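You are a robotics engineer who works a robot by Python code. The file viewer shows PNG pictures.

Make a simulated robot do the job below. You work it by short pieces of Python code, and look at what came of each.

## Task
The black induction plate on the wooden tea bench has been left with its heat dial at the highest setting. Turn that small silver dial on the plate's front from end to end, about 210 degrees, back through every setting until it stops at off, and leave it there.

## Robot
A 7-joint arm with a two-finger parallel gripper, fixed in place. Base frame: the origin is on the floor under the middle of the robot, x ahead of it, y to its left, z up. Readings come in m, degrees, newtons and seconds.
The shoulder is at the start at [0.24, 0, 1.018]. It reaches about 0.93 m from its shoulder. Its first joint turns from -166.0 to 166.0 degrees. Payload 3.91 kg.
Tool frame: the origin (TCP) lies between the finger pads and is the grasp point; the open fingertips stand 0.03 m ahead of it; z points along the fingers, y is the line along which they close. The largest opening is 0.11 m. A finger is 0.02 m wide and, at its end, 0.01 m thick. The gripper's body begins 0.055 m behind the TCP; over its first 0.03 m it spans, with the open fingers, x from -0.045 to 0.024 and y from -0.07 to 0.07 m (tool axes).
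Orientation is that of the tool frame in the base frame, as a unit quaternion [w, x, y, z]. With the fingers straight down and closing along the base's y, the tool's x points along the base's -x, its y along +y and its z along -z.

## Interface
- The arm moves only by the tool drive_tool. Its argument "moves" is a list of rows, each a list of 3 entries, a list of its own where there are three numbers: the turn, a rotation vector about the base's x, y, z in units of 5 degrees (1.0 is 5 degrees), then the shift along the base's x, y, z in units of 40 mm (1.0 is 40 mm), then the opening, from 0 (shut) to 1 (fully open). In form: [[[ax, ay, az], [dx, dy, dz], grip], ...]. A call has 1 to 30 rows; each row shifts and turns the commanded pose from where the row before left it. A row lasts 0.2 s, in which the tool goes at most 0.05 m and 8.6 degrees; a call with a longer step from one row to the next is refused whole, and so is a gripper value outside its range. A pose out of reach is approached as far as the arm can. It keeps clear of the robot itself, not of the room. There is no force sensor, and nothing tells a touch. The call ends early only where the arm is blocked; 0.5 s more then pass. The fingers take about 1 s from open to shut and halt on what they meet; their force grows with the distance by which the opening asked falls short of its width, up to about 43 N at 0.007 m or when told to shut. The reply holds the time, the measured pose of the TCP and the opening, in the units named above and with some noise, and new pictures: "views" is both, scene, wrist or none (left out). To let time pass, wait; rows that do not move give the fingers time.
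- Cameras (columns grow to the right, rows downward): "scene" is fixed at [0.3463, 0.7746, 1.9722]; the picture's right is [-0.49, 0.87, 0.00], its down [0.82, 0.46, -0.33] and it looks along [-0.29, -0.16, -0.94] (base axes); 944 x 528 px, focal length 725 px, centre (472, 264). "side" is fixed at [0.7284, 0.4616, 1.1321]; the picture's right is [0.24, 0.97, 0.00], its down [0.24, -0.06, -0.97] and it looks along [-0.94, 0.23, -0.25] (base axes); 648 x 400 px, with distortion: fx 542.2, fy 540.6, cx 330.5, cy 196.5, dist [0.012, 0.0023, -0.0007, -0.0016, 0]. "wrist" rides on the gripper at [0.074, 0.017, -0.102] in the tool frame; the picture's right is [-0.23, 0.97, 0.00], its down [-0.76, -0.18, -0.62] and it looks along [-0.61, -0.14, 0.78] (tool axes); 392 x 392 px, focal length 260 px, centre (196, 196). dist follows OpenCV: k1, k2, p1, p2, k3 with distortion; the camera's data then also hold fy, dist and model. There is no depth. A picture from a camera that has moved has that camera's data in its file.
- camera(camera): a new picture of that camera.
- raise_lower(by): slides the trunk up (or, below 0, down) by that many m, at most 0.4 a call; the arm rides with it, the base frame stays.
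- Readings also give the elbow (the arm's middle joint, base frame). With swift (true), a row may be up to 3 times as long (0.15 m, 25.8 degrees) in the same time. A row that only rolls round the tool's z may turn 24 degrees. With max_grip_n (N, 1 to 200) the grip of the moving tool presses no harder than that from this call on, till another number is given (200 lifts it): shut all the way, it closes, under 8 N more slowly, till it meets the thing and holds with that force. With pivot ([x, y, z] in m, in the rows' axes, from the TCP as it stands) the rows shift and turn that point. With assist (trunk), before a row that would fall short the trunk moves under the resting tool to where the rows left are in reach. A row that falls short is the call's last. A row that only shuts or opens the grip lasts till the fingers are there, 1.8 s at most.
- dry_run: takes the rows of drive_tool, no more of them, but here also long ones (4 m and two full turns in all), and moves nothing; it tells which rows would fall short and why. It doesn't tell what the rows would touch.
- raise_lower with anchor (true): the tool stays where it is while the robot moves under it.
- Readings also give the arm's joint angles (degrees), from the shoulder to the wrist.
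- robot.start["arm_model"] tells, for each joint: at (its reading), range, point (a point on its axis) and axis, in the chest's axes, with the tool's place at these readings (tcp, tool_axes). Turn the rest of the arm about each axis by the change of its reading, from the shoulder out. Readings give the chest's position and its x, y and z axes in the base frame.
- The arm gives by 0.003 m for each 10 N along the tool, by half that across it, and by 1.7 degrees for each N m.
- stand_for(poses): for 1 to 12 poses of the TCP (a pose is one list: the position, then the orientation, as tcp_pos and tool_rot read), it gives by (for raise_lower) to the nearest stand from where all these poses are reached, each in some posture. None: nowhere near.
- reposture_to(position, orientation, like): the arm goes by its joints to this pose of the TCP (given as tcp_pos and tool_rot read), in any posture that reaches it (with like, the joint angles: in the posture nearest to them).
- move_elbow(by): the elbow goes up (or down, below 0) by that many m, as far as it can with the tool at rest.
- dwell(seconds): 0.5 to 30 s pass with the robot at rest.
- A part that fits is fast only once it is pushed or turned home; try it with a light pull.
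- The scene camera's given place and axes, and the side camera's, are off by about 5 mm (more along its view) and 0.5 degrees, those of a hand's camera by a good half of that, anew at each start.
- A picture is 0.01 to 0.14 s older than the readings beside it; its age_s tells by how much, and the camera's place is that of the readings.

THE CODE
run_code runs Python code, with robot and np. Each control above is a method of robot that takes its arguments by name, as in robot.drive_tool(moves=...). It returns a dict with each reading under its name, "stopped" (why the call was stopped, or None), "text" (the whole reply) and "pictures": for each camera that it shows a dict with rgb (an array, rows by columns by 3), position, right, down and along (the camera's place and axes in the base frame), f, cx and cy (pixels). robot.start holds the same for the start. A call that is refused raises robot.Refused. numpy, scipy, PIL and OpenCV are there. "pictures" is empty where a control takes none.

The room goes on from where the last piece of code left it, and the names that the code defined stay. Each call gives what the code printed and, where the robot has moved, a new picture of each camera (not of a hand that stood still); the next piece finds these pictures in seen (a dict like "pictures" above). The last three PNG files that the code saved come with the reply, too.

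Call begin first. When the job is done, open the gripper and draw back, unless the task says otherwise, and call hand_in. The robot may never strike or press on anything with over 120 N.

Request:
begin()

```text
The code runs in /workdir/runs/start0.
time_s: 0.0
tcp_pos: [-0.0776, 0.4109, 1.084]
tool_rot: [0.0, 0.0, 1.0, 0.0]
grip_width: 0.1104
joint angles: [-81.8, 113.2, -74.1, 83.0, -67.8, 107.3, -8.4]
elbow: [0.2541, 0.3306, 1.1679]
trunk travel left (down, up): [-0.533, 0.149]
chest position: [0.1395, 0.0015, 1.0189]
chest axes: [[1.0, -0.0002, 0.0], [0.0002, 1.0, 0.0], [0.0, 0.0, 1.0]]
at 0 s; pictures: scene, wrist, side
```

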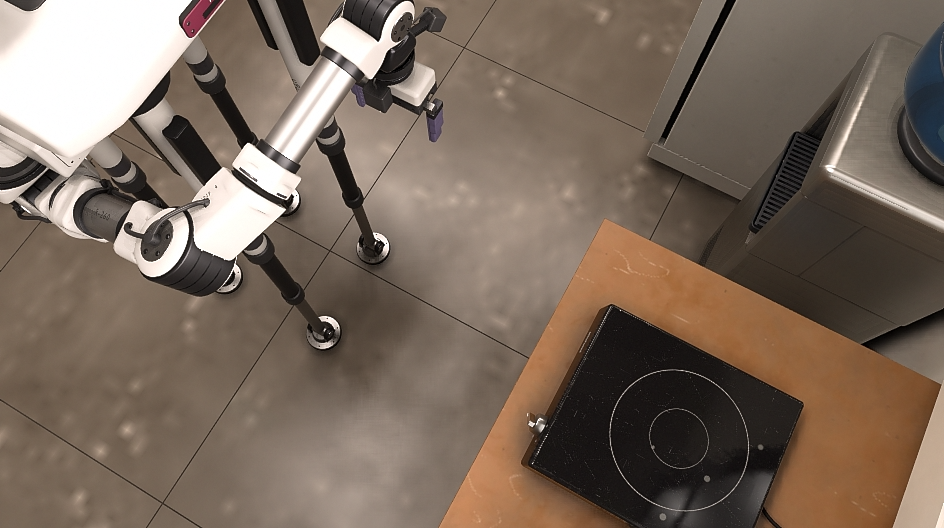

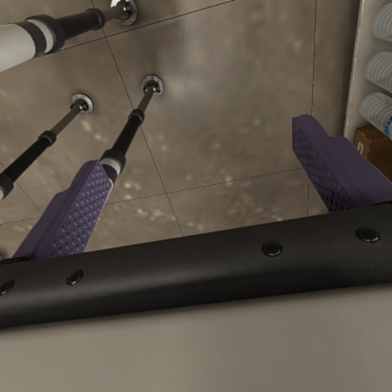

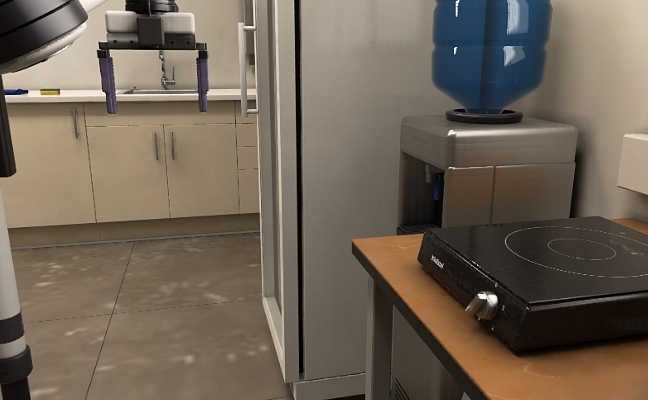

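```python
import numpy as np, cv2
from PIL import Image
S=robot.start
print(S.keys())
for k,v in S.items():
    if k not in('pictures',): print(k,v)
P=S['pictures']
for k in P: print(k,{a:b for a,b in P[k].items() if a!='rgb'})
def crop(p,box,s,name):
    im=Image.fromarray(np.asarray(p['rgb']).astype(np.uint8)).crop(box); im=im.resize((im.width*s,im.height*s),Image.BICUBIC); im.save(name)
crop(P['scene'],(490,370,590,480),8,'a.png')
crop(P['side'],(410,220,570,360),6,'b.png')
```

```text
dict_keys(['stopped', 'text', 'time_s', 'tcp_pos', 'tool_rot', 'grip_width', 'joint angles', 'elbow', 'trunk travel left (down, up)', 'chest position', 'chest axes', 'pictures', 'arm_model'])
stopped None
text time_s: 0.0
tcp_pos: [-0.0776, 0.4109, 1.084]
tool_rot: [0.0, 0.0, 1.0, 0.0]
grip_width: 0.1104
joint angles: [-81.8, 113.2, -74.1, 83.0, -67.8, 107.3, -8.4]
elbow: [0.2541, 0.3306, 1.1679]
trunk travel left (down, up): [-0.533, 0.149]
chest position: [0.1395, 0.0015, 1.0189]
chest axes: [[1.0, -0.0002, 0.0], [0.0002, 1.0, 0.0], [0.0, 0.0, 1.0]]
time_s 0.0
tcp_pos [-0.0776, 0.4109, 1.084]
tool_rot [0.0, 0.0, 1.0, 0.0]
grip_width 0.1104
joint angles [-81.8, 113.2, -74.1, 83.0, -67.8, 107.3, -8.4]
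elbow [0.2541, 0.3306, 1.1679]
trunk travel left (down, up) [-0.533, 0.149]
chest position [0.1395, 0.0015, 1.0189]
chest axes [[1.0, -0.0002, 0.0], [0.0002, 1.0, 0.0], [0.0, 0.0, 1.0]]
arm_model {'at': [-81.84, 113.21, -74.15, 83.02, -67.81, 107.28, -8.43], 'range': [[-164.0, 164.0], [-66.0, 124.0], [-147.0, 147.0], [2.0, 147.0], [-164.0, 164.0], [-115.0, 115.0], [-172.0, 172.0]], 'point': [[0.1, 0.0, 0.1], [0.1, 0.0, 0.0], [0.1141, 0.0983, 0.0426], [0.1128, 0.3286, 0.1507], [0.0128, 0.3765, 0.1977], [-0.2184, 0.4109, 0.2704], [-0.2185, 0.4109, 0.2004]], 'axis': [[0.0, 0.0, -1.0], [0.9899, -0.142, 0.0], [0.1305, 0.9098, 0.3941], [0.2166, -0.414, 0.8841], [-0.9445, 0.1404, 0.2971], [-0.147, -0.9891, 0.0], [-0.0001, 0.0, -1.0]], 'slides': [False, False, False, False, False, False, False], 'tcp': [-0.2185, 0.4109, 0.0654], 'tool_axes': [[-1.0, 0.0004, 0.0001], [0.0004, 1.0, 0.0], [-0.0001, 0.0, -1.0]]}
scene {'position': array([0.3463, 0.7746, 1.9722]), 'right': array([-0.487 ,  0.8734,  0.    ]), 'down': array([ 0.8243,  0.4596, -0.3307]), 'along': array([-0.2888, -0.161 , -0.9437]), 'f': 725.3, 'cx': 472.0, 'cy': 264.0, 'age_s': 0.112}
wrist {'position': array([-0.1512,  0.4273,  1.1866]), 'right': array([ 0.2286,  0.9735, -0.0014]), 'down': array([ 0.7615, -0.1778,  0.6233]), 'along': array([ 0.6066, -0.1436, -0.7819]), 'f': 259.9, 'cx': 196.0, 'cy': 196.0, 'age_s': 0.103}
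side {'position': array([0.7284, 0.4616, 1.1321]), 'right': array([0.2364, 0.9717, 0.    ]), 'down': array([ 0.2421, -0.0589, -0.9685]), 'along': array([-0.941 ,  0.2289, -0.2492]), 'f': 542.2, 'cx': 330.5, 'cy': 196.5, 'fy': 540.6, 'dist': array([ 0.012 ,  0.0023, -0.0007, -0.0016,  0.    ]), 'model': 'radial', 'age_s': 0.12}
at 0 s; pictures: a.png, b.png
```

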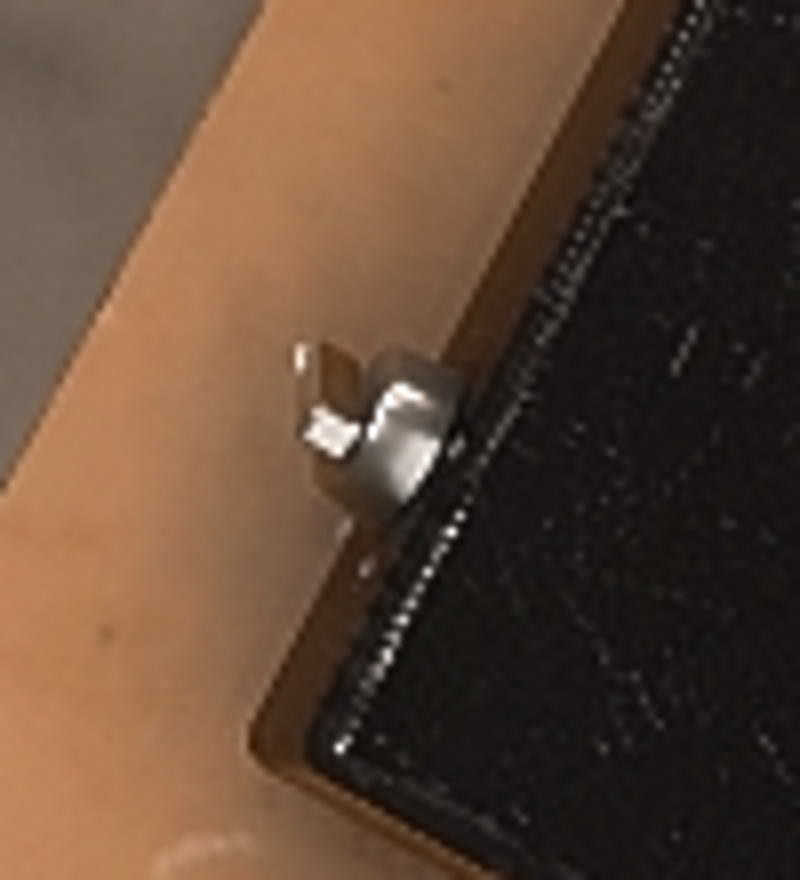

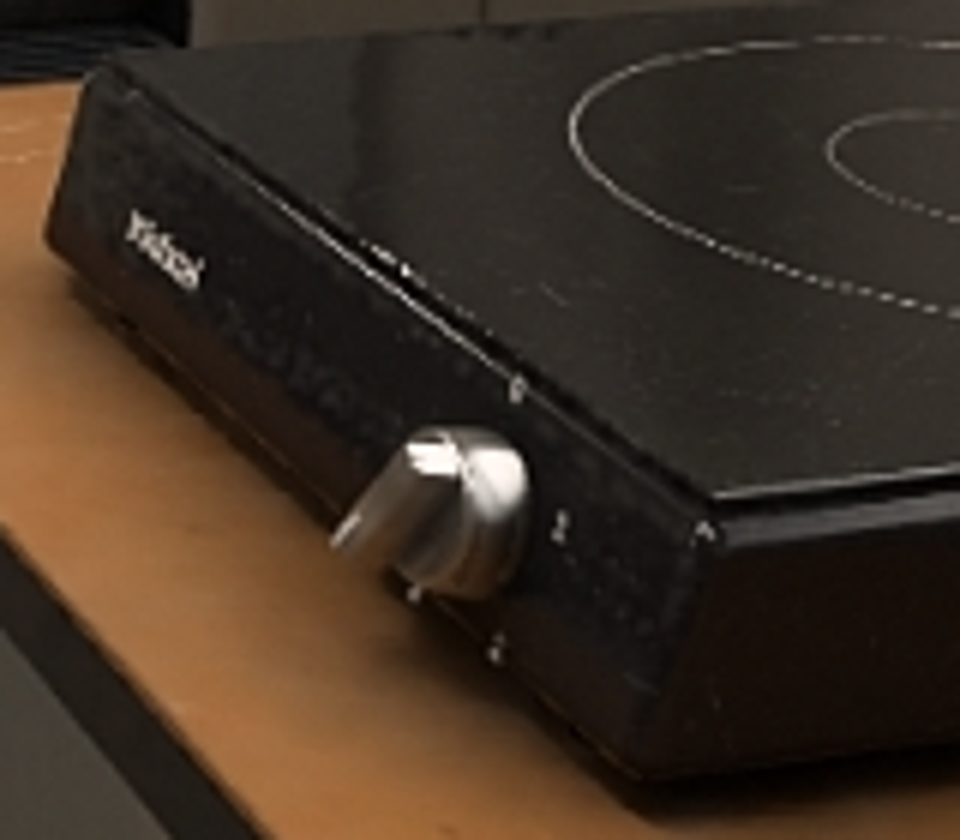

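```python
from scipy.spatial.transform import Rotation as Rot
def ray(p,u,v):
    if 'dist' in p:
        K=np.array([[p['f'],0,p['cx']],[0,p.get('fy',p['f']),p['cy']],[0,0,1]])
        x,y=cv2.undistortPoints(np.array([[[u,v]]],float),K,np.array(p['dist']))[0,0]
    else: x=(u-p['cx'])/p['f']; y=(v-p['cy'])/p['f']
    d=p['along']+x*p['right']+y*p['down']; return np.array(p['position']),d/np.linalg.norm(d)
def tri(*rs):
    A=np.zeros((3,3));b=np.zeros(3)
    for o,d in rs:
        M=np.eye(3)-np.outer(d,d);A+=M;b+=M@o
    x=np.linalg.solve(A,b)
    return x,[round(np.linalg.norm(np.cross(x-o,d)),4) for o,d in rs]
def proj(p,X):
    d=np.array(X)-p['position']; z=d@p['along']; x=d@p['right']/z;y=d@p['down']/z
    if 'dist' in p:
        k1,k2,p1,p2,k3=p['dist'];r=x*x+y*y;s=1+k1*r+k2*r*r
        x,y=x*s+2*p1*x*y+p2*(r+2*x*x),y*s+p1*(r+2*y*y)+2*p2*x*y
    return np.array([p['cx']+p['f']*x,p['cy']+p.get('fy',p['f'])*y])
np.set_printoptions(precision=4,suppress=True)
sc,sd=P['scene'],P['side']
for n,a,b in [('top near corner',(490+342/8,370+745/8),(410+712/6,220+505/6)),('top far corner',(611,305),(410+115/6,220+58/6)),('bench corner',(605.5,219),(352,239)),('back far',(803,402),(597,216)),('bar top',(490+330/8,370+432/8),(410+432/6,220+457/6)),('bar tip',(490+300/8,370+355/8),(410+345/6,220+532/6)),('ring c',(679,439),(581,249))]:
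    print(n,*tri(ray(sc,*a),ray(sd,*b)))
```

```text
top near corner [0.2343 0.8144 0.8606] [np.float64(0.0017), np.float64(0.0017)]
top far corner [-0.0403  0.8118  0.8634] [np.float64(0.0001), np.float64(0.0001)]
bench corner [-0.2013  0.7339  0.7993] [np.float64(0.0045), np.float64(0.0045)]
back far [-0.0455  1.1316  0.8622] [np.float64(0.0018), np.float64(0.0018)]
bar top [0.1832 0.7857 0.8504] [np.float64(0.0022), np.float64(0.0022)]
bar tip [0.1701 0.7743 0.829 ] [np.float64(0.0018), np.float64(0.0018)]
ring c [0.0971 0.9889 0.8635] [np.float64(0.0019), np.float64(0.0019)]
at 0 s; pictures: none, as the robot has not moved
```

```python
def q2R(q): return Rot.from_quat([q[1],q[2],q[3],q[0]])
def R2q(R):
    q=R.as_quat(); return [float(q[3]),float(q[0]),float(q[1]),float(q[2])]
def frame(tilt,roll,yaw=0):
    # tilt: down from +y; roll: clockwise seen from the front (about tool z), 0 = camera on top
    t=np.radians(tilt)
    M=np.array([[0,np.sin(t),np.cos(t)],[1,0,0],[0,np.cos(t),-np.sin(t)]]).T
    return Rot.from_euler('z',yaw,degrees=True)*Rot.from_matrix(M)*Rot.from_euler('z',roll,degrees=True)
cur={'p':np.array(S['tcp_pos']),'R':q2R(S['tool_rot']),'g':1.0}
def rows_to(p,R,g=None,p0=None,R0=None,ds=0.03,da=6,n=None):
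    p0=cur['p'] if p0 is None else p0; R0=cur['R'] if R0 is None else R0
    g=cur['g'] if g is None else g
    dp=np.array(p)-p0; rv=np.degrees((R*R0.inv()).as_rotvec())
    n=n or max(1,int(np.ceil(max(np.linalg.norm(dp)/ds,np.linalg.norm(rv)/da))))
    return [[(rv/n/5).tolist(),(dp/n/0.04).tolist(),float(g)] for _ in range(n)]
def show(r):
    print({k:r[k] for k in('stopped','time_s','tcp_pos','tool_rot','grip_width','joint angles','elbow') if k in r})
def go(p,R,g=None,views='none',ds=0.03,da=6,**kw):
    global last
    rows=rows_to(p,R,g,ds=ds,da=da)
    for i in range(0,len(rows),30):
        r=robot.drive_tool(moves=rows[i:i+30],views=views,**kw)
        if r['stopped']: break
    last=r
    if r['stopped']:
        print(r['text']); cur['p']=np.array(r['tcp_pos']);cur['R']=q2R(r['tool_rot'])
    else: cur['p']=np.array(p,float);cur['R']=R
    if g is not None: cur['g']=g
    show(r); print(' err',np.array(r['tcp_pos'])-p,np.degrees((R.inv()*q2R(r['tool_rot'])).as_rotvec()))
    return r
pv=np.array([0.18,0.66,0.93]);Rv=frame(15,0)
print(robot.dry_run(moves=rows_to(pv,Rv))['text'])
print(robot.stand_for(poses=[[0.18,0.765,0.845]+R2q(frame(18,a)) for a in (210,150,90,30,0,-60,-120)])['text'])
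```

```text
would fall short: row 19 (row 19: joint 5 at its end (1 is at the shoulder); short by 0.005 m and 1.0 degrees; another posture of the arm reaches the last pose; with assist the robot looks for a place from which the rows are in reach)
by: -0.1
at 0 s; pictures: scene, wrist, side
```

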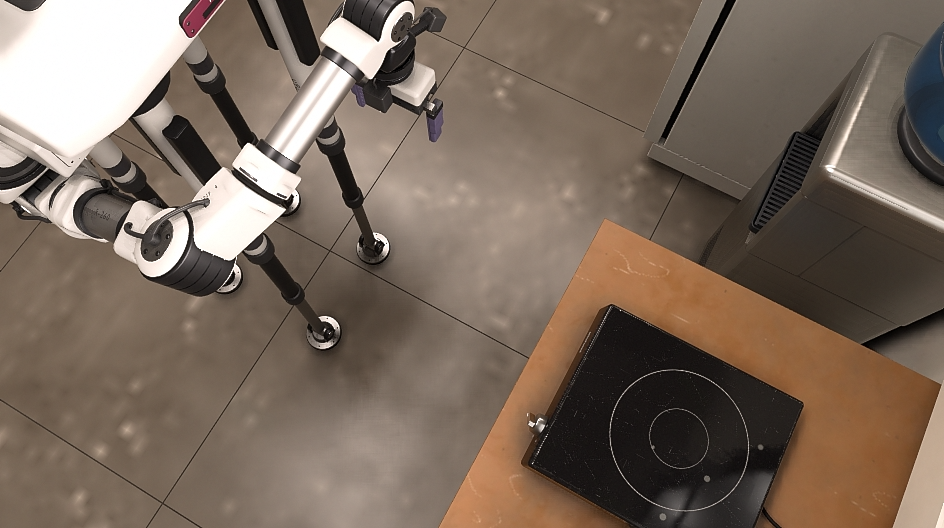

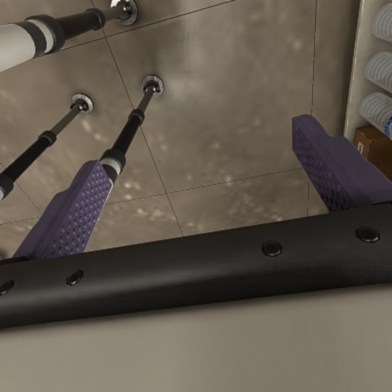

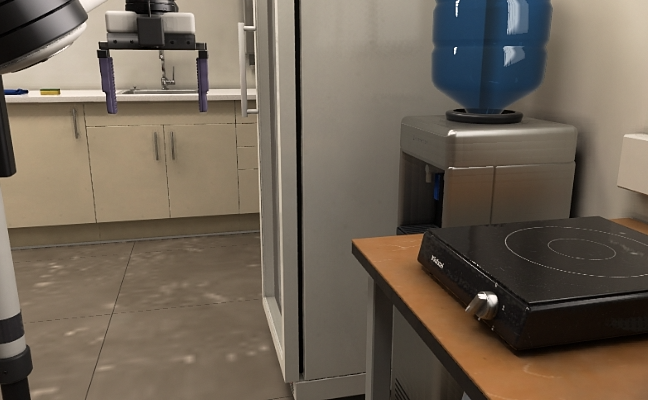

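```python
from scipy.optimize import least_squares
AM=S['arm_model']; at=np.array(AM['at']); rng=np.array(AM['range']); pts=np.array(AM['point']); axs=np.array(AM['axis']); axs/=np.linalg.norm(axs,axis=1)[:,None]
chest=np.array(S['chest position'])
TA=Rot.from_matrix(np.array(AM['tool_axes']).T)
def fk(q,ch=None):
    ch=chest if ch is None else ch
    R=Rot.identity();t=np.zeros(3);J=[]
    for i in range(7):
        J.append(R.apply(pts[i])+t+ch)
        Ri=Rot.from_rotvec(axs[i]*np.radians(q[i]-at[i]))
        t=t+R.apply(pts[i]-Ri.apply(pts[i]));R=R*Ri
    return R.apply(AM['tcp'])+t+ch,R*TA,np.array(J)
def ik(p,R,q0,ch=None,w=1e-4):
    def f(q):
        a,b,_=fk(q,ch);return np.r_[a-p,0.3*(b*R.inv()).as_rotvec(),w*np.radians(q-q0)]
    s=least_squares(f,np.clip(q0,rng[:,0]+1,rng[:,1]-1),bounds=(rng[:,0],rng[:,1]),max_nfev=60)
    return s.x,np.linalg.norm(s.fun[:6])
rs=np.random.RandomState(0)
pg=np.array([0.18,0.765,0.845])
for dz in (0,-0.1):
  print('dz',dz)
  for i in range(20):
    q0=np.array([rs.uniform(-140,-20),rs.uniform(40,120),rs.uniform(-140,140),80,rs.uniform(-160,160),rs.uniform(-80,80),rs.uniform(-160,160)])
    q,e=ik(pg,frame(18,0),q0,chest+[0,0,dz])
    if e<1e-3: print(np.round(q),fk(q,chest+[0,0,dz])[2][3])
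```

```text
dz 0
[-139.   70.   84.   84.  -13.  -40.  119.] [0.0077 0.2523 0.8996]
[-118.  115.  147.   84.    2.  -33.   30.] [0.0981 0.3095 1.1454]
[ -58.   97. -114.   84.   12.  -45.  -75.] [0.4048 0.3222 1.0454]
[-138.   64.   77.   84.  -14.  -41.  128.] [0.0202 0.2479 0.8704]
[-120.  114.  143.   84.    1.  -33.   34.] [0.0871 0.307  1.1384]
[ -77.   40.  -28.   84.   -4.  -51. -158.] [0.2786 0.254  0.7629]
[ -94.   37.   -2.   84.   -7.  -50. -172.] [0.2193 0.2459 0.753 ]
[ -94.   37.   -2.   84.   -7.  -50. -172.] [0.2193 0.2459 0.753 ]
[ -94.   37.   -2.   84.   -7.  -50. -172.] [0.2193 0.2459 0.753 ]
[ -54.   86. -102.   84.   11.  -47.  -89.] [0.4212 0.3128 0.9883]
[-124.   44.   43.   84.  -12.  -46.  161.] [0.1095 0.2396 0.7796]
[ -57.   94. -112.   84.   12.  -46.  -78.] [0.4099 0.3203 1.0329]
[ -64.  106. -128.   84.   14.  -43.  -59.] [0.3708 0.329  1.0987]
dz -0.1
[-126.  122.  134.   87.  -13.  -27.   50.] [0.0737 0.2748 1.0882]
[ -55.   74.  -74.   87. -164.   57.   58.] [0.413  0.3054 0.8275]
[-138.   99.  101.   87.  -26.  -36.   97.] [-0.0042  0.2644  0.967 ]
[-136.  107.  111.   87.  -24.  -33.   83.] [0.0131 0.2671 1.014 ]
[-118.   50.   33.   87.  -15.  -57.  166.] [0.1177 0.2725 0.7126]
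[ -55.   74.  -74.   87. -164.   57.   58.] [0.413  0.3054 0.8275]
[-123.  124.  138.   87.  -10.  -26.   43.] [0.0878 0.2765 1.0984]
[ -87.   46.  -13.   87.   -3.  -61. -168.] [0.2458 0.2856 0.6951]
[ -62.   60.  -54.   87.    9.  -60. -140.] [0.3639 0.2991 0.7551]
[ -55.   74.  -74.   87. -164.   57.   58.] [0.413  0.3054 0.8275]
[ -92.   46.   -5.   87.   -5.  -61. -172.] [0.2245 0.2833 0.6926]
[-123.  124.  138.   87.  -10.  -26.   43.] [0.0878 0.2765 1.0984]
[ -54.   75.  -75.   87.   17.  -56. -121.] [0.4155 0.3059 0.8341]
[-134.   67.   65.   87.  -23.  -51.  141.] [0.0273 0.2645 0.7898]
[-138.   78.   79.   87.  -26.  -45.  125.] [-0.0023  0.2626  0.8537]
[-121.   52.   39.   87.  164.   57.  -18.] [0.1012 0.2708 0.7209]
[ -55.  104. -107.   87.   26.  -45.  -85.] [0.4136 0.3087 0.9974]
[ -53.   86.  -87.   87.   21.  -53. -108.] [0.4294 0.3085 0.8958]
[ -54.   99. -101.   87.   25.  -47.  -92.] [0.423  0.3092 0.969 ]
at 0 s; pictures: none, as the robot has not moved
```

```python
pv=np.array([0.18,0.64,0.98]);Rv=frame(15,0)
qv,e=ik(pv,Rv,np.array([-50,97,-114,100,12,-55,-75.]));print(qv,e)
for s in np.linspace(0,1,11):
    p,R,J=fk(at+(qv-at)*s);print(p,R.as_matrix()[:,2],J[3],J[5])
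print(ik(pg,frame(18,60),np.array([-58,97,-114,84,12,-45,-15.])))
```

```text
[-41.1131 107.2487 -99.0459 115.3309  21.1602 -60.9954 -80.6664] 2.989477607372762e-06
[-0.079   0.4124  1.0843] [-0.0001  0.     -1.    ] [0.2523 0.3301 1.1696] [-0.0789  0.4124  1.2893]
[-0.1105  0.4042  1.0664] [-0.2516 -0.1072 -0.9619] [0.2757 0.3305 1.1648] [-0.0588  0.4261  1.2636]
[-0.1381  0.3998  1.0633] [-0.4937 -0.1878 -0.8491] [0.2992 0.3292 1.16  ] [-0.0368  0.4383  1.2374]
[-0.1581  0.4063  1.0723] [-0.7077 -0.2054 -0.6759] [0.3228 0.3261 1.1551] [-0.0129  0.4484  1.2108]
[-0.1662  0.4286  1.0877] [-0.8717 -0.1354 -0.471 ] [0.3463 0.3212 1.1502] [0.0125 0.4563 1.1842]
[-0.1579  0.4671  1.1019] [-0.9619  0.027  -0.2722] [0.3695 0.3145 1.1453] [0.0393 0.4615 1.1577]
[-0.1293  0.5177  1.1072] [-0.9577  0.2623 -0.1182] [0.3923 0.306  1.1403] [0.0671 0.4639 1.1314]
[-0.0783  0.5717  1.0977] [-0.8477  0.529  -0.0386] [0.4146 0.2958 1.1354] [0.0954 0.4632 1.1056]
[-0.0061  0.6175  1.0712] [-0.635   0.7712 -0.0456] [0.4362 0.2838 1.1304] [0.124  0.4593 1.0805]
[0.0826 0.6432 1.0297] [-0.3402  0.9314 -0.1293] [0.457  0.2702 1.1253] [0.1523 0.4523 1.0562]
[0.18 0.64 0.98] [ 0.      0.9659 -0.2588] [0.4769 0.2549 1.1203] [0.1799 0.442  1.033 ]
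(array([ -57.5859,   96.465 , -114.3007,   84.0055,   12.4038,  -45.2097,
        -14.7845]), np.float64(4.911488655635931e-09))
at 0 s; pictures: none, as the robot has not moved
```

```python
r=robot.reposture_to(position=pv.tolist(),orientation=R2q(Rv),like=qv.tolist());print(r['text'])
cur['p']=pv.copy();cur['R']=Rv
```

```text
time_s: 4.4
tcp_pos: [0.1801, 0.6405, 0.9801]
tool_rot: [-0.43, 0.56, 0.563, 0.431]
grip_width: 0.1104
joint angles: [-41.4, 107.2, -99.1, 115.0, 21.2, -61.0, -81.0]
elbow: [0.4761, 0.2543, 1.119]
trunk travel left (down, up): [-0.533, 0.149]
chest position: [0.1407, -0.0005, 1.0193]
chest axes: [[1.0, 0.0, 0.0001], [0.0, 1.0, 0.0], [-0.0001, 0.0, 1.0]]
at 4 s; pictures: scene, wrist, side
```

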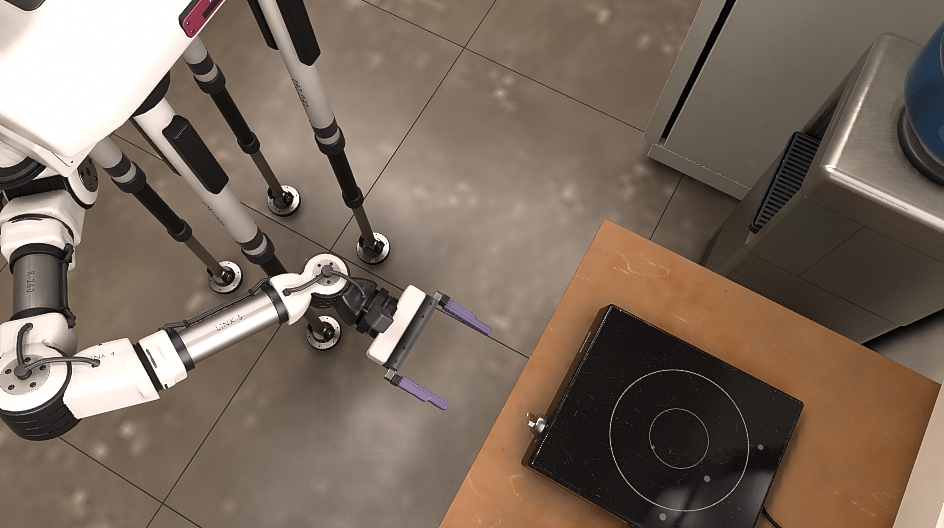

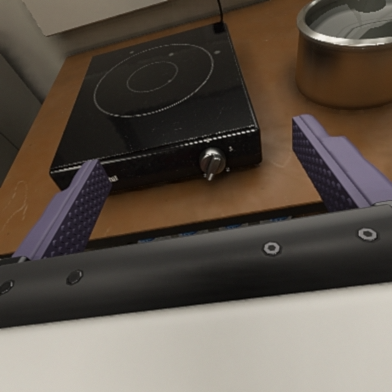

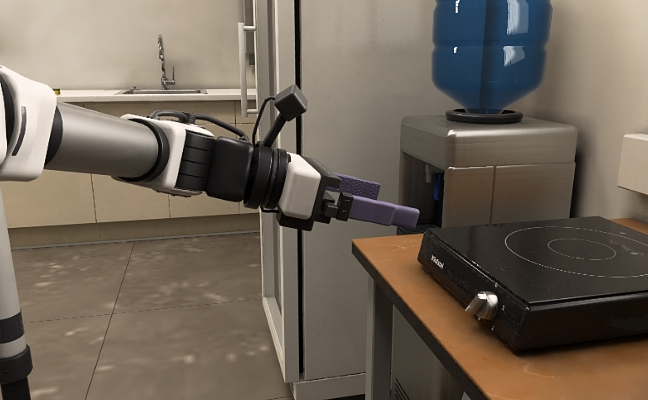

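```python
V=[seen['wrist']]
r=go([0.18,0.70,0.875],frame(15,0),views='wrist')
robot.dwell(seconds=0.5)
w=robot.camera(camera='wrist')['pictures']['wrist'];V.append(w)
def cropat(p,X,h,s,name):
    u,v=proj(p,X);box=(int(u-h),int(v-h),int(u+h),int(v+h));crop(p,box,s,name);print(name,box,s);return box
D0=np.array([0.18,0.79,0.838])
cropat(w,D0,60,8,'a.png')
```

```text
{'stopped': None, 'time_s': 5.9, 'tcp_pos': [0.1787, 0.6989, 0.874], 'tool_rot': [-0.429, 0.56, 0.562, 0.432], 'grip_width': 0.1104, 'joint angles': [-48.9, 95.7, -107.9, 100.9, 8.2, -56.0, -77.6], 'elbow': [0.4524, 0.295, 1.0406]}
 err [-0.0013 -0.0011 -0.001 ] [-0.0942  0.0038 -0.2765]
a.png (139, 67, 259, 187) 8
at 6 s; pictures: scene, wrist, side, a.png
```

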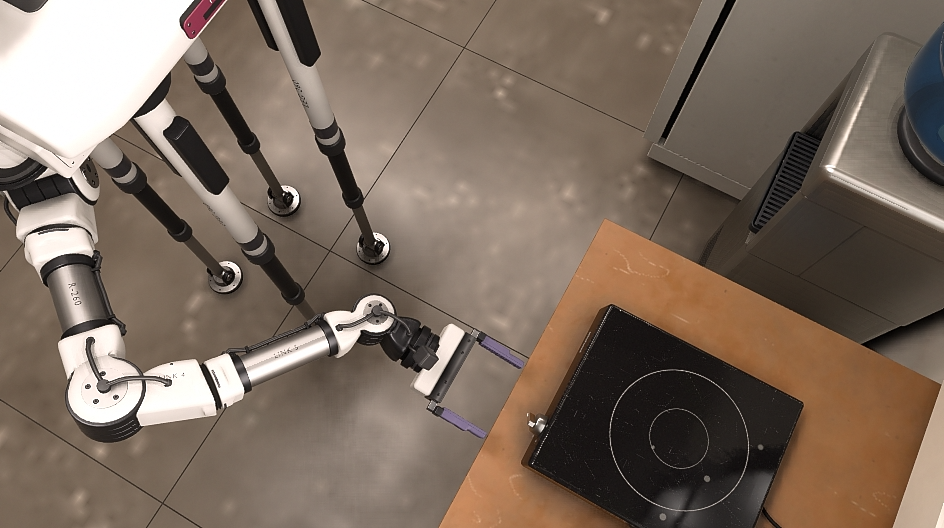

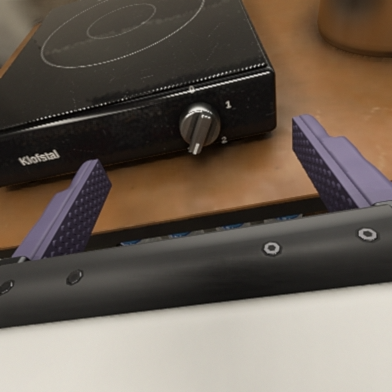

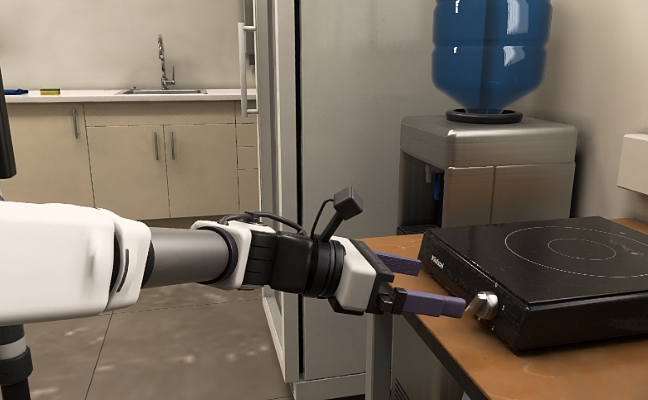

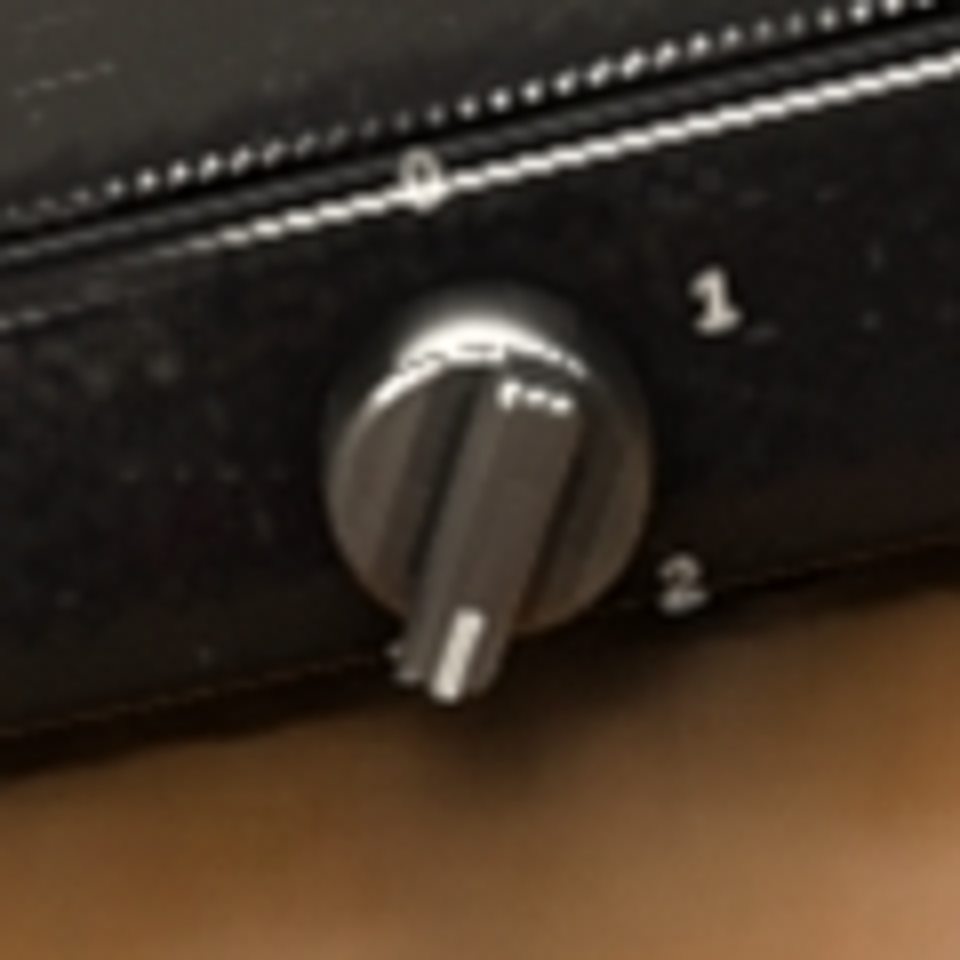

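```python
def snap():
    robot.dwell(seconds=0.5)
    w=robot.camera(camera='wrist')['pictures']['wrist'];V.append(w);return w
go([0.18,0.685,0.875],frame(15,60));w=snap();cropat(w,D0,60,8,'a.png')
go([0.18,0.685,0.875],frame(15,-60));w=snap();cropat(w,D0,60,8,'b.png')
go([0.18,0.685,0.875],frame(15,0))
go([0.18,0.685,0.81],frame(-5,0));w=snap();cropat(w,D0,60,8,'c.png')
```

```text
{'stopped': None, 'time_s': 9.1, 'tcp_pos': [0.1797, 0.6844, 0.8757], 'tool_rot': [-0.587, 0.767, 0.206, 0.161], 'grip_width': 0.1104, 'joint angles': [-43.8, 71.8, -89.6, 104.0, 2.6, -59.9, -44.8], 'elbow': [0.4655, 0.2611, 0.9128]}
 err [-0.0003 -0.0006  0.0007] [-0.204   0.221  -0.2925]
a.png (146, 50, 266, 170) 8
{'stopped': None, 'time_s': 14.0, 'tcp_pos': [0.1794, 0.6843, 0.8753], 'tool_rot': [-0.157, 0.205, 0.767, 0.588], 'grip_width': 0.1104, 'joint angles': [-52.7, 107.6, -119.2, 104.1, 9.4, -55.9, -121.8], 'elbow': [0.4266, 0.2974, 1.1097]}
 err [-0.0006 -0.0007  0.0003] [ 0.0403 -0.0392 -0.0827]
b.png (127, 52, 247, 172) 8
{'stopped': None, 'time_s': 17.1, 'tcp_pos': [0.1809, 0.6839, 0.8752], 'tool_rot': [-0.429, 0.564, 0.56, 0.429], 'grip_width': 0.1104, 'joint angles': [-44.9, 85.6, -99.6, 104.2, 6.1, -59.0, -89.2], 'elbow': [0.4703, 0.2778, 0.9856]}
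 err [ 0.0009 -0.0011  0.0002] [-0.1973 -0.2877  0.2572]
{'stopped': None, 'time_s': 18.3, 'tcp_pos': [0.1799, 0.6866, 0.8099], 'tool_rot': [-0.52, 0.479, 0.477, 0.522], 'grip_width': 0.1104, 'joint angles': [-45.4, 70.0, -106.0, 96.0, -35.9, -59.3, -71.9], 'elbow': [0.4509, 0.2623, 0.8847]}
 err [-0.0001  0.0016 -0.0001] [-0.229  -0.0707 -0.01  ]
c.png (129, 24, 249, 144) 8
at 19 s; pictures: scene, wrist, side, a.png, b.png, c.png
```

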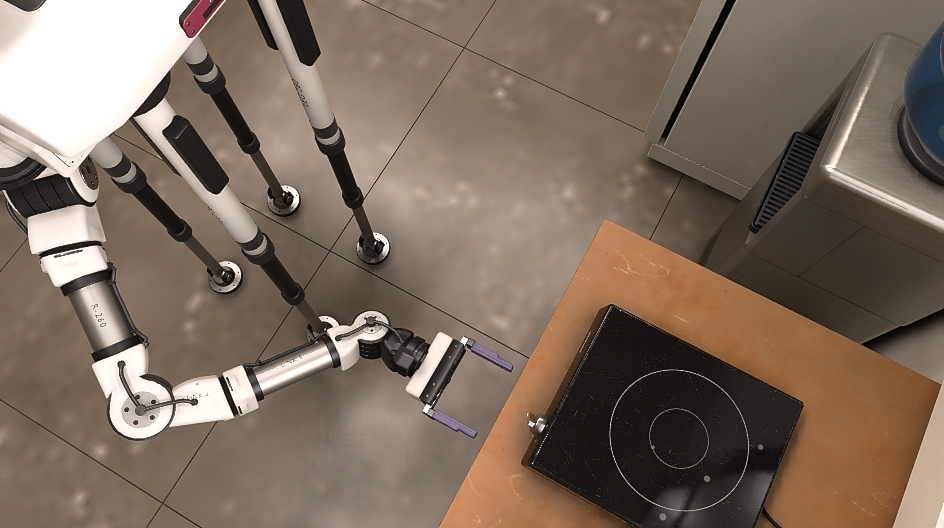

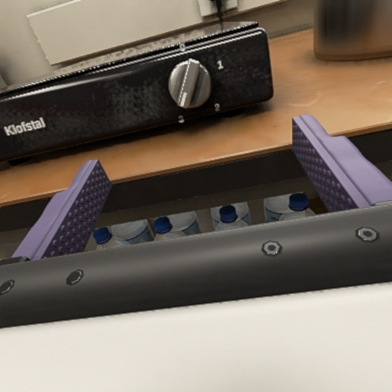

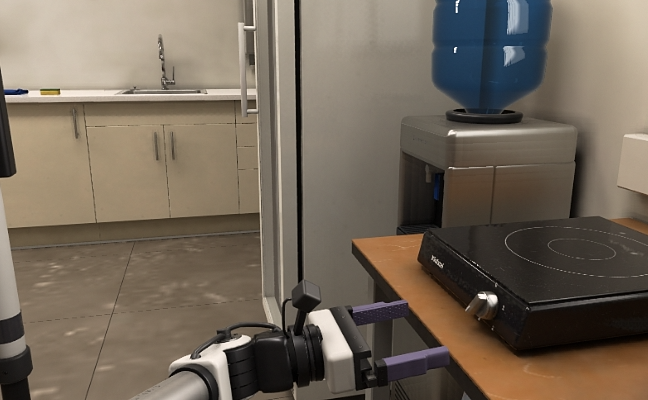

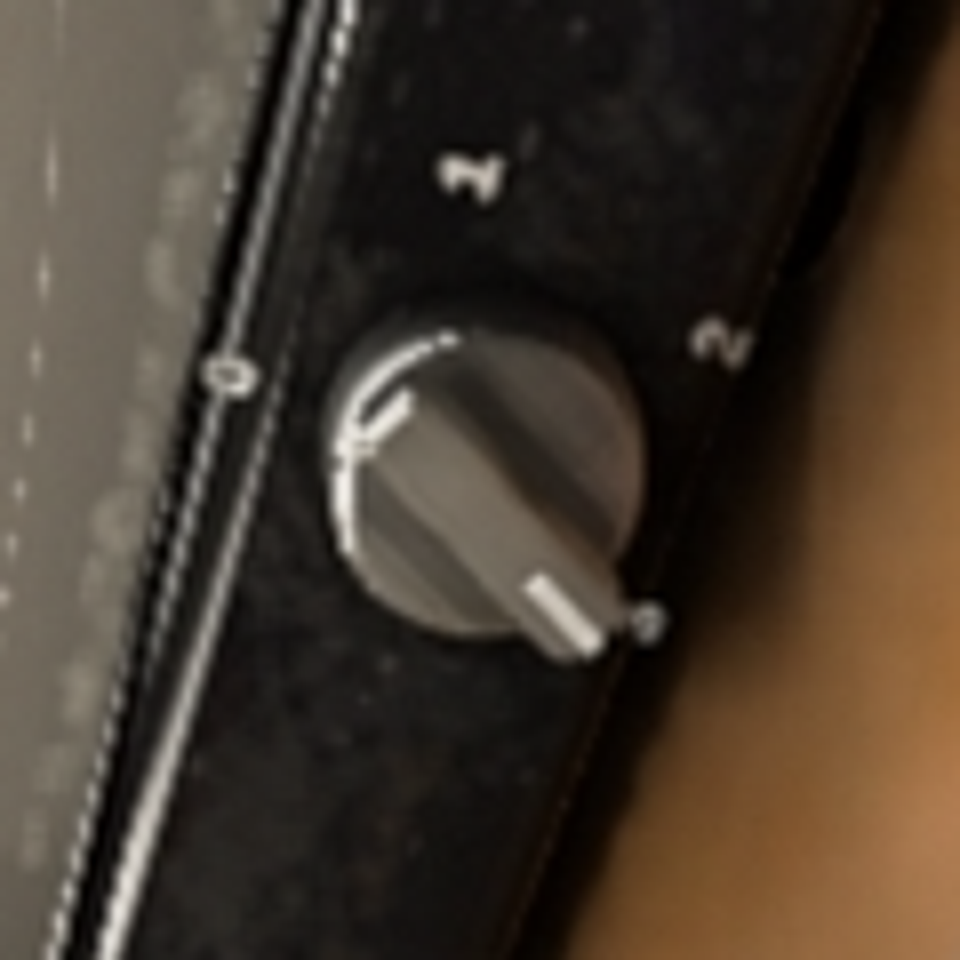

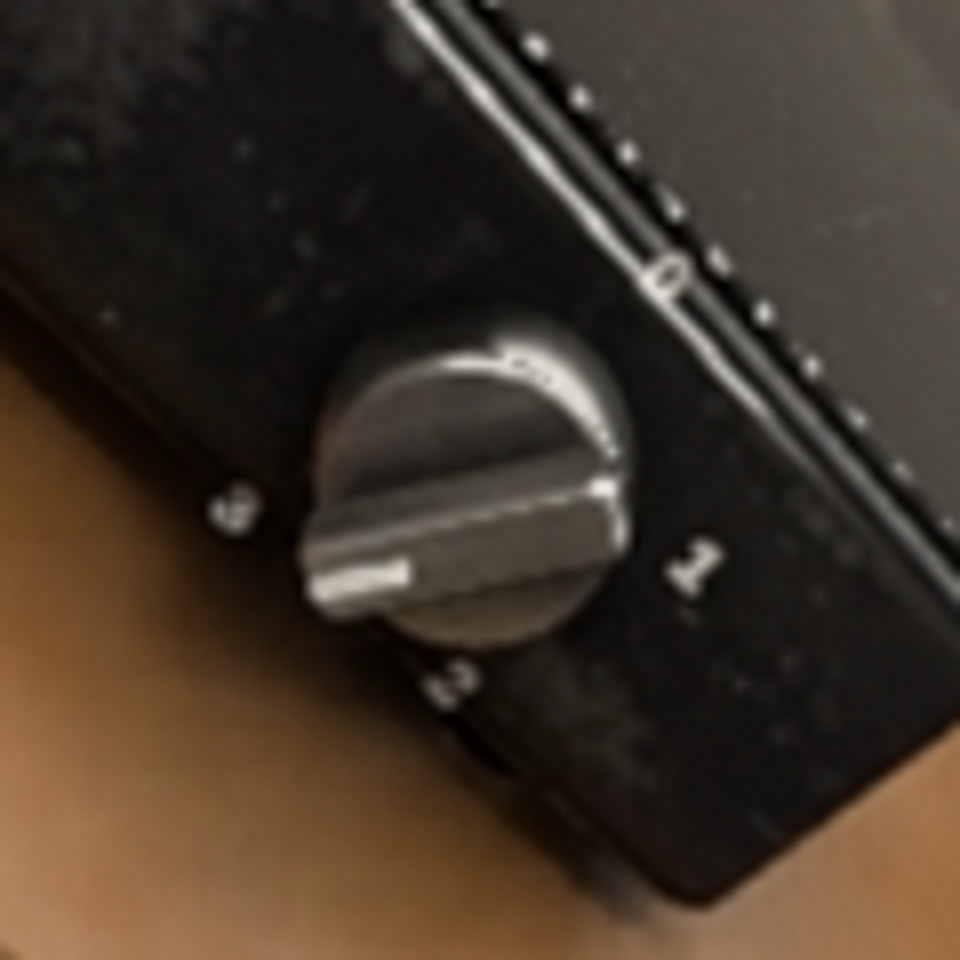

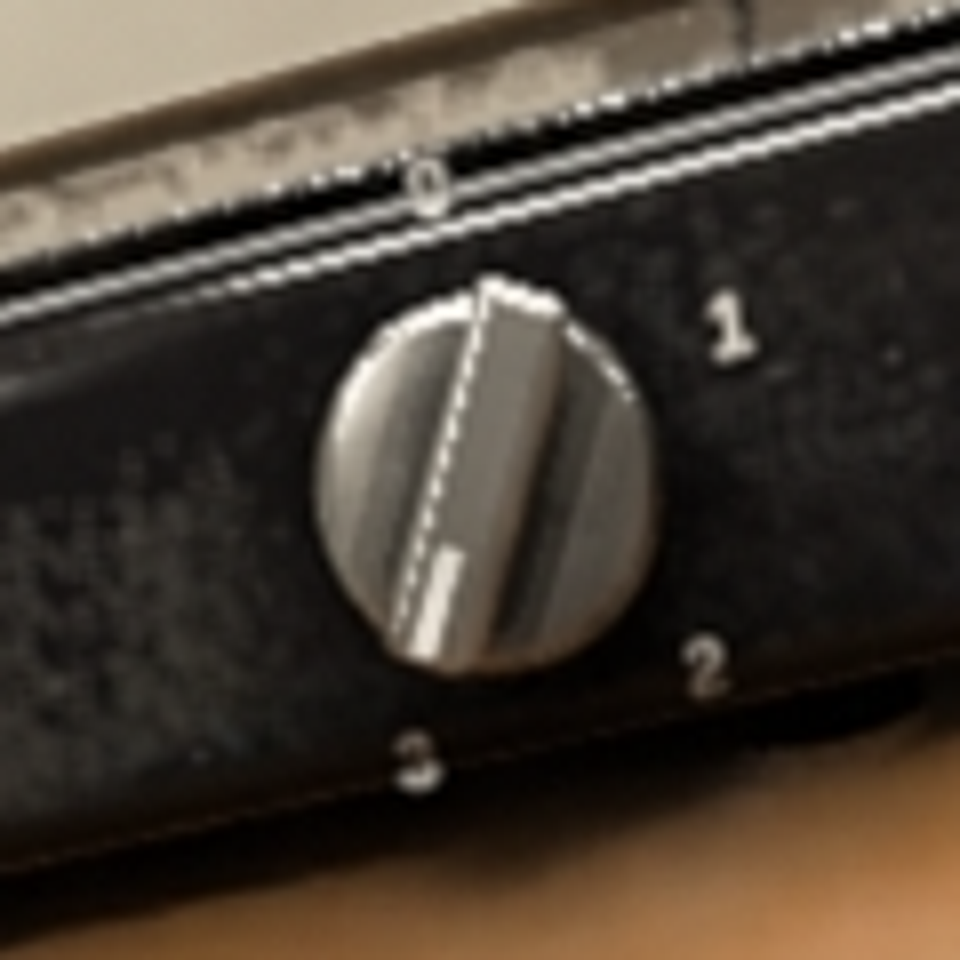

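```python
boxes={1:(139,67),2:(146,50),3:(127,52),4:(129,24)}
obs={1:{'0':(421,181),'1':(715,302),'2':(682,584),'pi':(470,612),'po':(446,699)},
2:{'0':(230,376),'1':(473,178),'2':(721,343),'3':(644,622),'pi':(534,581),'po':(597,650)},
3:{'0':(665,279),'1':(695,568),'2':(452,686),'3':(234,510),'pi':(410,573),'po':(312,588)},
4:{'0':(428,188),'1':(730,327),'2':(706,665),'3':(418,762),'pi':(450,548),'po':(423,657)}}
O={i:{k:np.array(boxes[i])+np.array(v)/8 for k,v in o.items()} for i,o in obs.items()}
names=['0','1','2','3','pi','po']
X0={}
for n in names:
    X0[n],e=tri(*[ray(V[i],*O[i][n]) for i in O if n in O[i]]);print(n,X0[n],np.array(e))
def adj(p,c):
    M=np.array([p['right'],p['down'],p['along']]).T
    M2=M@Rot.from_rotvec(c[3:]).as_matrix()
    q=dict(p);q['position']=p['position']+M@c[:3];q['right'],q['down'],q['along']=M2.T;return q
def model(x):
    C=x[:3];R=frame(x[3],x[4],x[5]);X={}
    for i in range(4):
        a=np.radians(x[7]*i);X[str(i)]=C+R.apply([x[6]*np.cos(a),x[6]*np.sin(a),0])
    a=np.radians(x[8])
    X['pi']=C+R.apply([x[9]*np.cos(a),x[9]*np.sin(a),-x[11]]);X['po']=C+R.apply([x[10]*np.cos(a),x[10]*np.sin(a),-x[11]])
    return X
def res(x):
    X=model(x);c=x[12:18];out=[]
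    for i in O:
        p=adj(V[i],c);p['position']=p['position']+x[18+3*(i-1):21+3*(i-1)]
        for n in O[i]: out+=list((proj(p,X[n])-O[i][n])/0.4)
    return np.r_[out,c[:3]/0.002,c[3:]/0.004,x[18:]/0.0005]
x0=np.r_[0.18,0.8,0.835,18,0,0,0.027,70,210,0.007,0.016,0.025,np.zeros(18)]
s=least_squares(res,x0,x_scale='jac');xf=s.x;print(xf,s.cost)
print(np.sqrt(np.diag(np.linalg.inv(s.jac.T@s.jac)))[:18])
```

```text
0 [0.1799 0.8052 0.862 ] [0.0009 0.0003 0.0015 0.0005]
1 [0.2057 0.801  0.8443] [0.001  0.0002 0.0014 0.0004]
2 [0.1976 0.7943 0.8149] [0.0009 0.0004 0.0017 0.0006]
3 [0.1662 0.7929 0.812 ] [0.0006 0.001  0.0007]
pi [0.1772 0.7727 0.8363] [0.0008 0.0004 0.0014 0.0006]
po [0.1723 0.7709 0.8278] [0.0008 0.0003 0.0013 0.0005]
[  0.1804   0.7981   0.8351  12.6028   0.2636   0.0487   0.0274  69.7446
 209.1826   0.0054   0.0152   0.0258   0.0007   0.0006   0.       0.0002
   0.0004   0.0006  -0.0006  -0.0003  -0.0006   0.0004   0.0001   0.0002
   0.0001   0.0003   0.0005   0.0001  -0.0001  -0.    ] 8.538244499464216
[0.0004 0.0014 0.0005 0.7726 0.5295 0.6585 0.0003 0.2794 1.2872 0.0005
 0.0005 0.0006 0.0008 0.0011 0.0019 0.0034 0.0035 0.0038]
at 19 s; pictures: none, as the robot has not moved
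```

```python
C=xf[:3].copy();tilt=12.8;zax=frame(tilt,0).apply([0,0,1])
go([0.18,0.685,0.862],frame(tilt,0),g=0.4)
ps=C-zax*0.09
go(ps,frame(tilt,0))
w=snap();cropat(w,D0,60,8,'a.png')
def rollrows(d,step=6):
    n=int(np.ceil(abs(d)/step));z=cur['R'].apply([0,0,1])
    return [[(z*d/n/5).tolist(),[0,0,0],float(cur['g'])] for _ in range(n)]
print(robot.dry_run(moves=rollrows(210,7.5))['text'])
```

```text
{'stopped': None, 'time_s': 20.0, 'tcp_pos': [0.1788, 0.6833, 0.8632], 'tool_rot': [-0.44, 0.553, 0.552, 0.442], 'grip_width': 0.0436, 'joint angles': [-44.9, 82.4, -100.5, 103.6, 0.0, -59.2, -87.9], 'elbow': [0.47, 0.2752, 0.9669]}
 err [-0.0012 -0.0017  0.0012] [-0.1772 -0.007  -0.0378]
{'stopped': None, 'time_s': 20.6, 'tcp_pos': [0.18, 0.7104, 0.8535], 'tool_rot': [-0.44, 0.554, 0.551, 0.443], 'grip_width': 0.0436, 'joint angles': [-47.4, 81.7, -100.3, 97.5, -0.2, -55.7, -87.8], 'elbow': [0.4543, 0.2853, 0.9633]}
 err [-0.0004  0.0001 -0.0015] [-0.3416  0.0564  0.0383]
a.png (134, 58, 254, 178) 8
every row is in reach
at 21 s; pictures: scene, wrist, side, a.png
```

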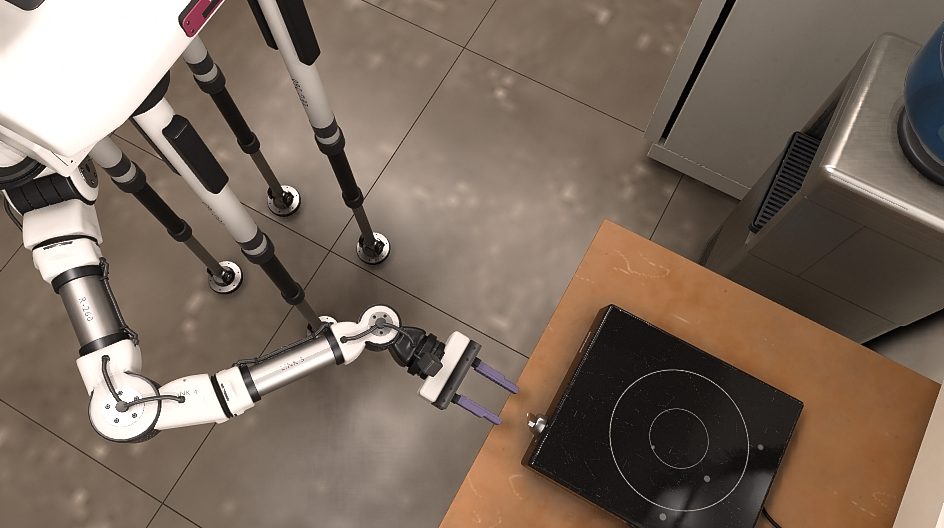

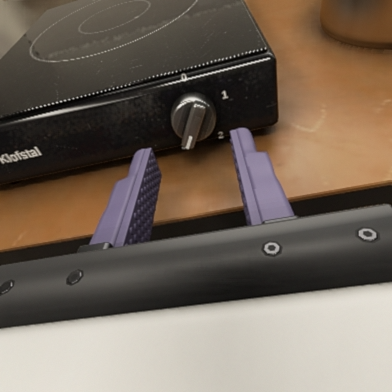

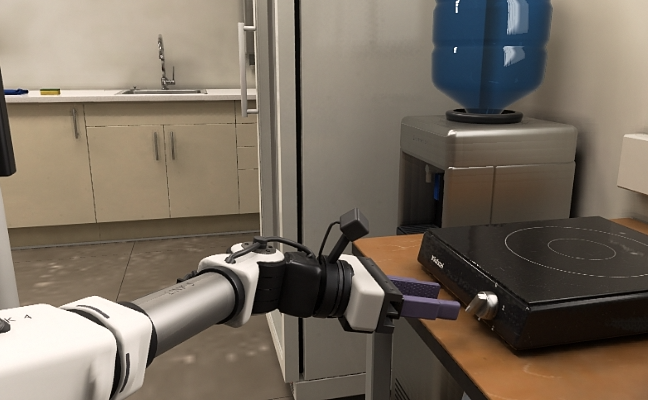

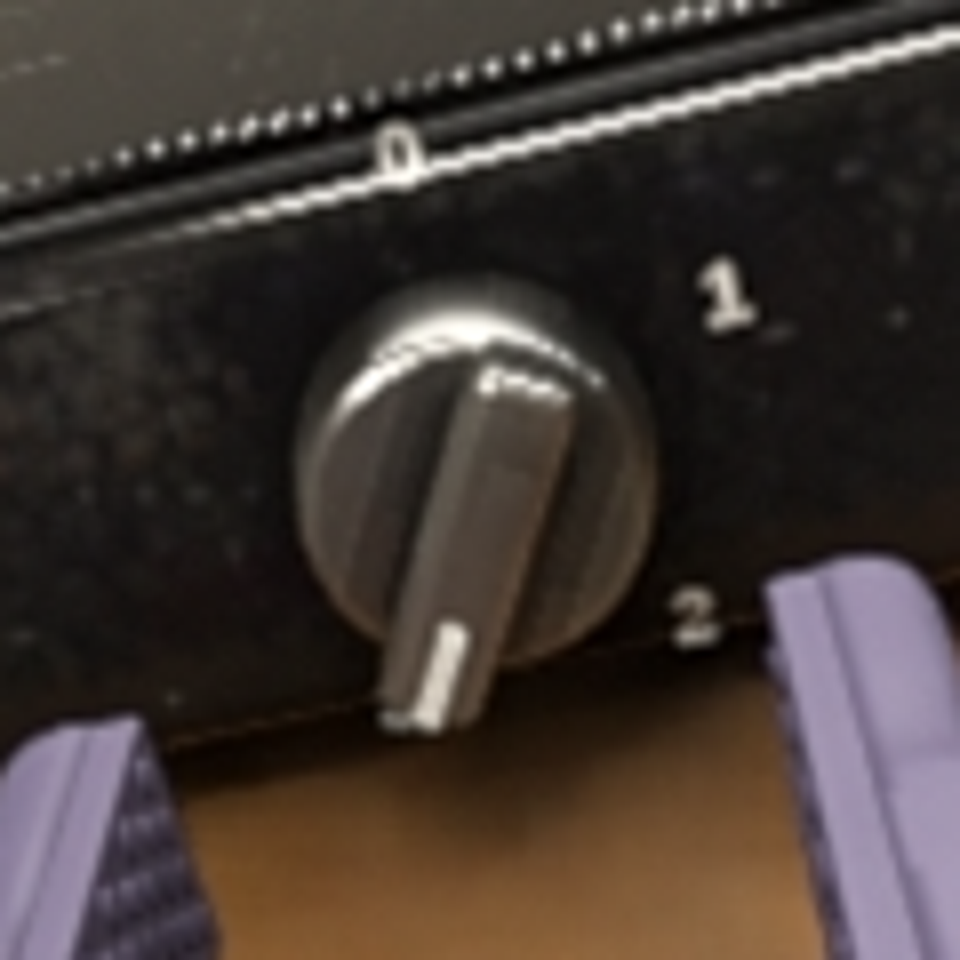

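```python
roll=0
for a in (40,80,120):
    go(ps,frame(tilt,a),g=0.28,da=5)
roll=120
w=snap();print(len(V)-1);cropat(w,D0,60,8,'a.png')
```

```text
{'stopped': None, 'time_s': 23.1, 'tcp_pos': [0.1813, 0.7093, 0.8552], 'tool_rot': [-0.567, 0.707, 0.331, 0.263], 'grip_width': 0.0311, 'joint angles': [-46.1, 67.0, -87.5, 97.6, -3.0, -54.7, -65.9], 'elbow': [0.4467, 0.2643, 0.8796]}
 err [ 0.0009 -0.001   0.0002] [ 0.2585 -0.0014 -0.0167]
{'stopped': None, 'time_s': 25.3, 'tcp_pos': [0.1814, 0.7097, 0.8559], 'tool_rot': [-0.62, 0.78, 0.068, 0.054], 'grip_width': 0.0311, 'joint angles': [-48.6, 53.7, -74.1, 97.7, -4.6, -54.1, -42.9], 'elbow': [0.4086, 0.2446, 0.8136]}
 err [ 0.001  -0.0006  0.0009] [-0.2356 -0.0461  0.0388]
{'stopped': None, 'time_s': 27.3, 'tcp_pos': [0.1819, 0.7102, 0.8558], 'tool_rot': [-0.602, 0.755, -0.201, -0.163], 'grip_width': 0.0311, 'joint angles': [-55.0, 42.6, -59.3, 97.6, -6.4, -52.7, -17.9], 'elbow': [0.3644, 0.2271, 0.7645]}
 err [ 0.0015 -0.0001  0.0008] [-0.1203 -0.2037  0.0044]
6
a.png (136, 60, 256, 180) 8
at 28 s; pictures: scene, wrist, side, a.png
```

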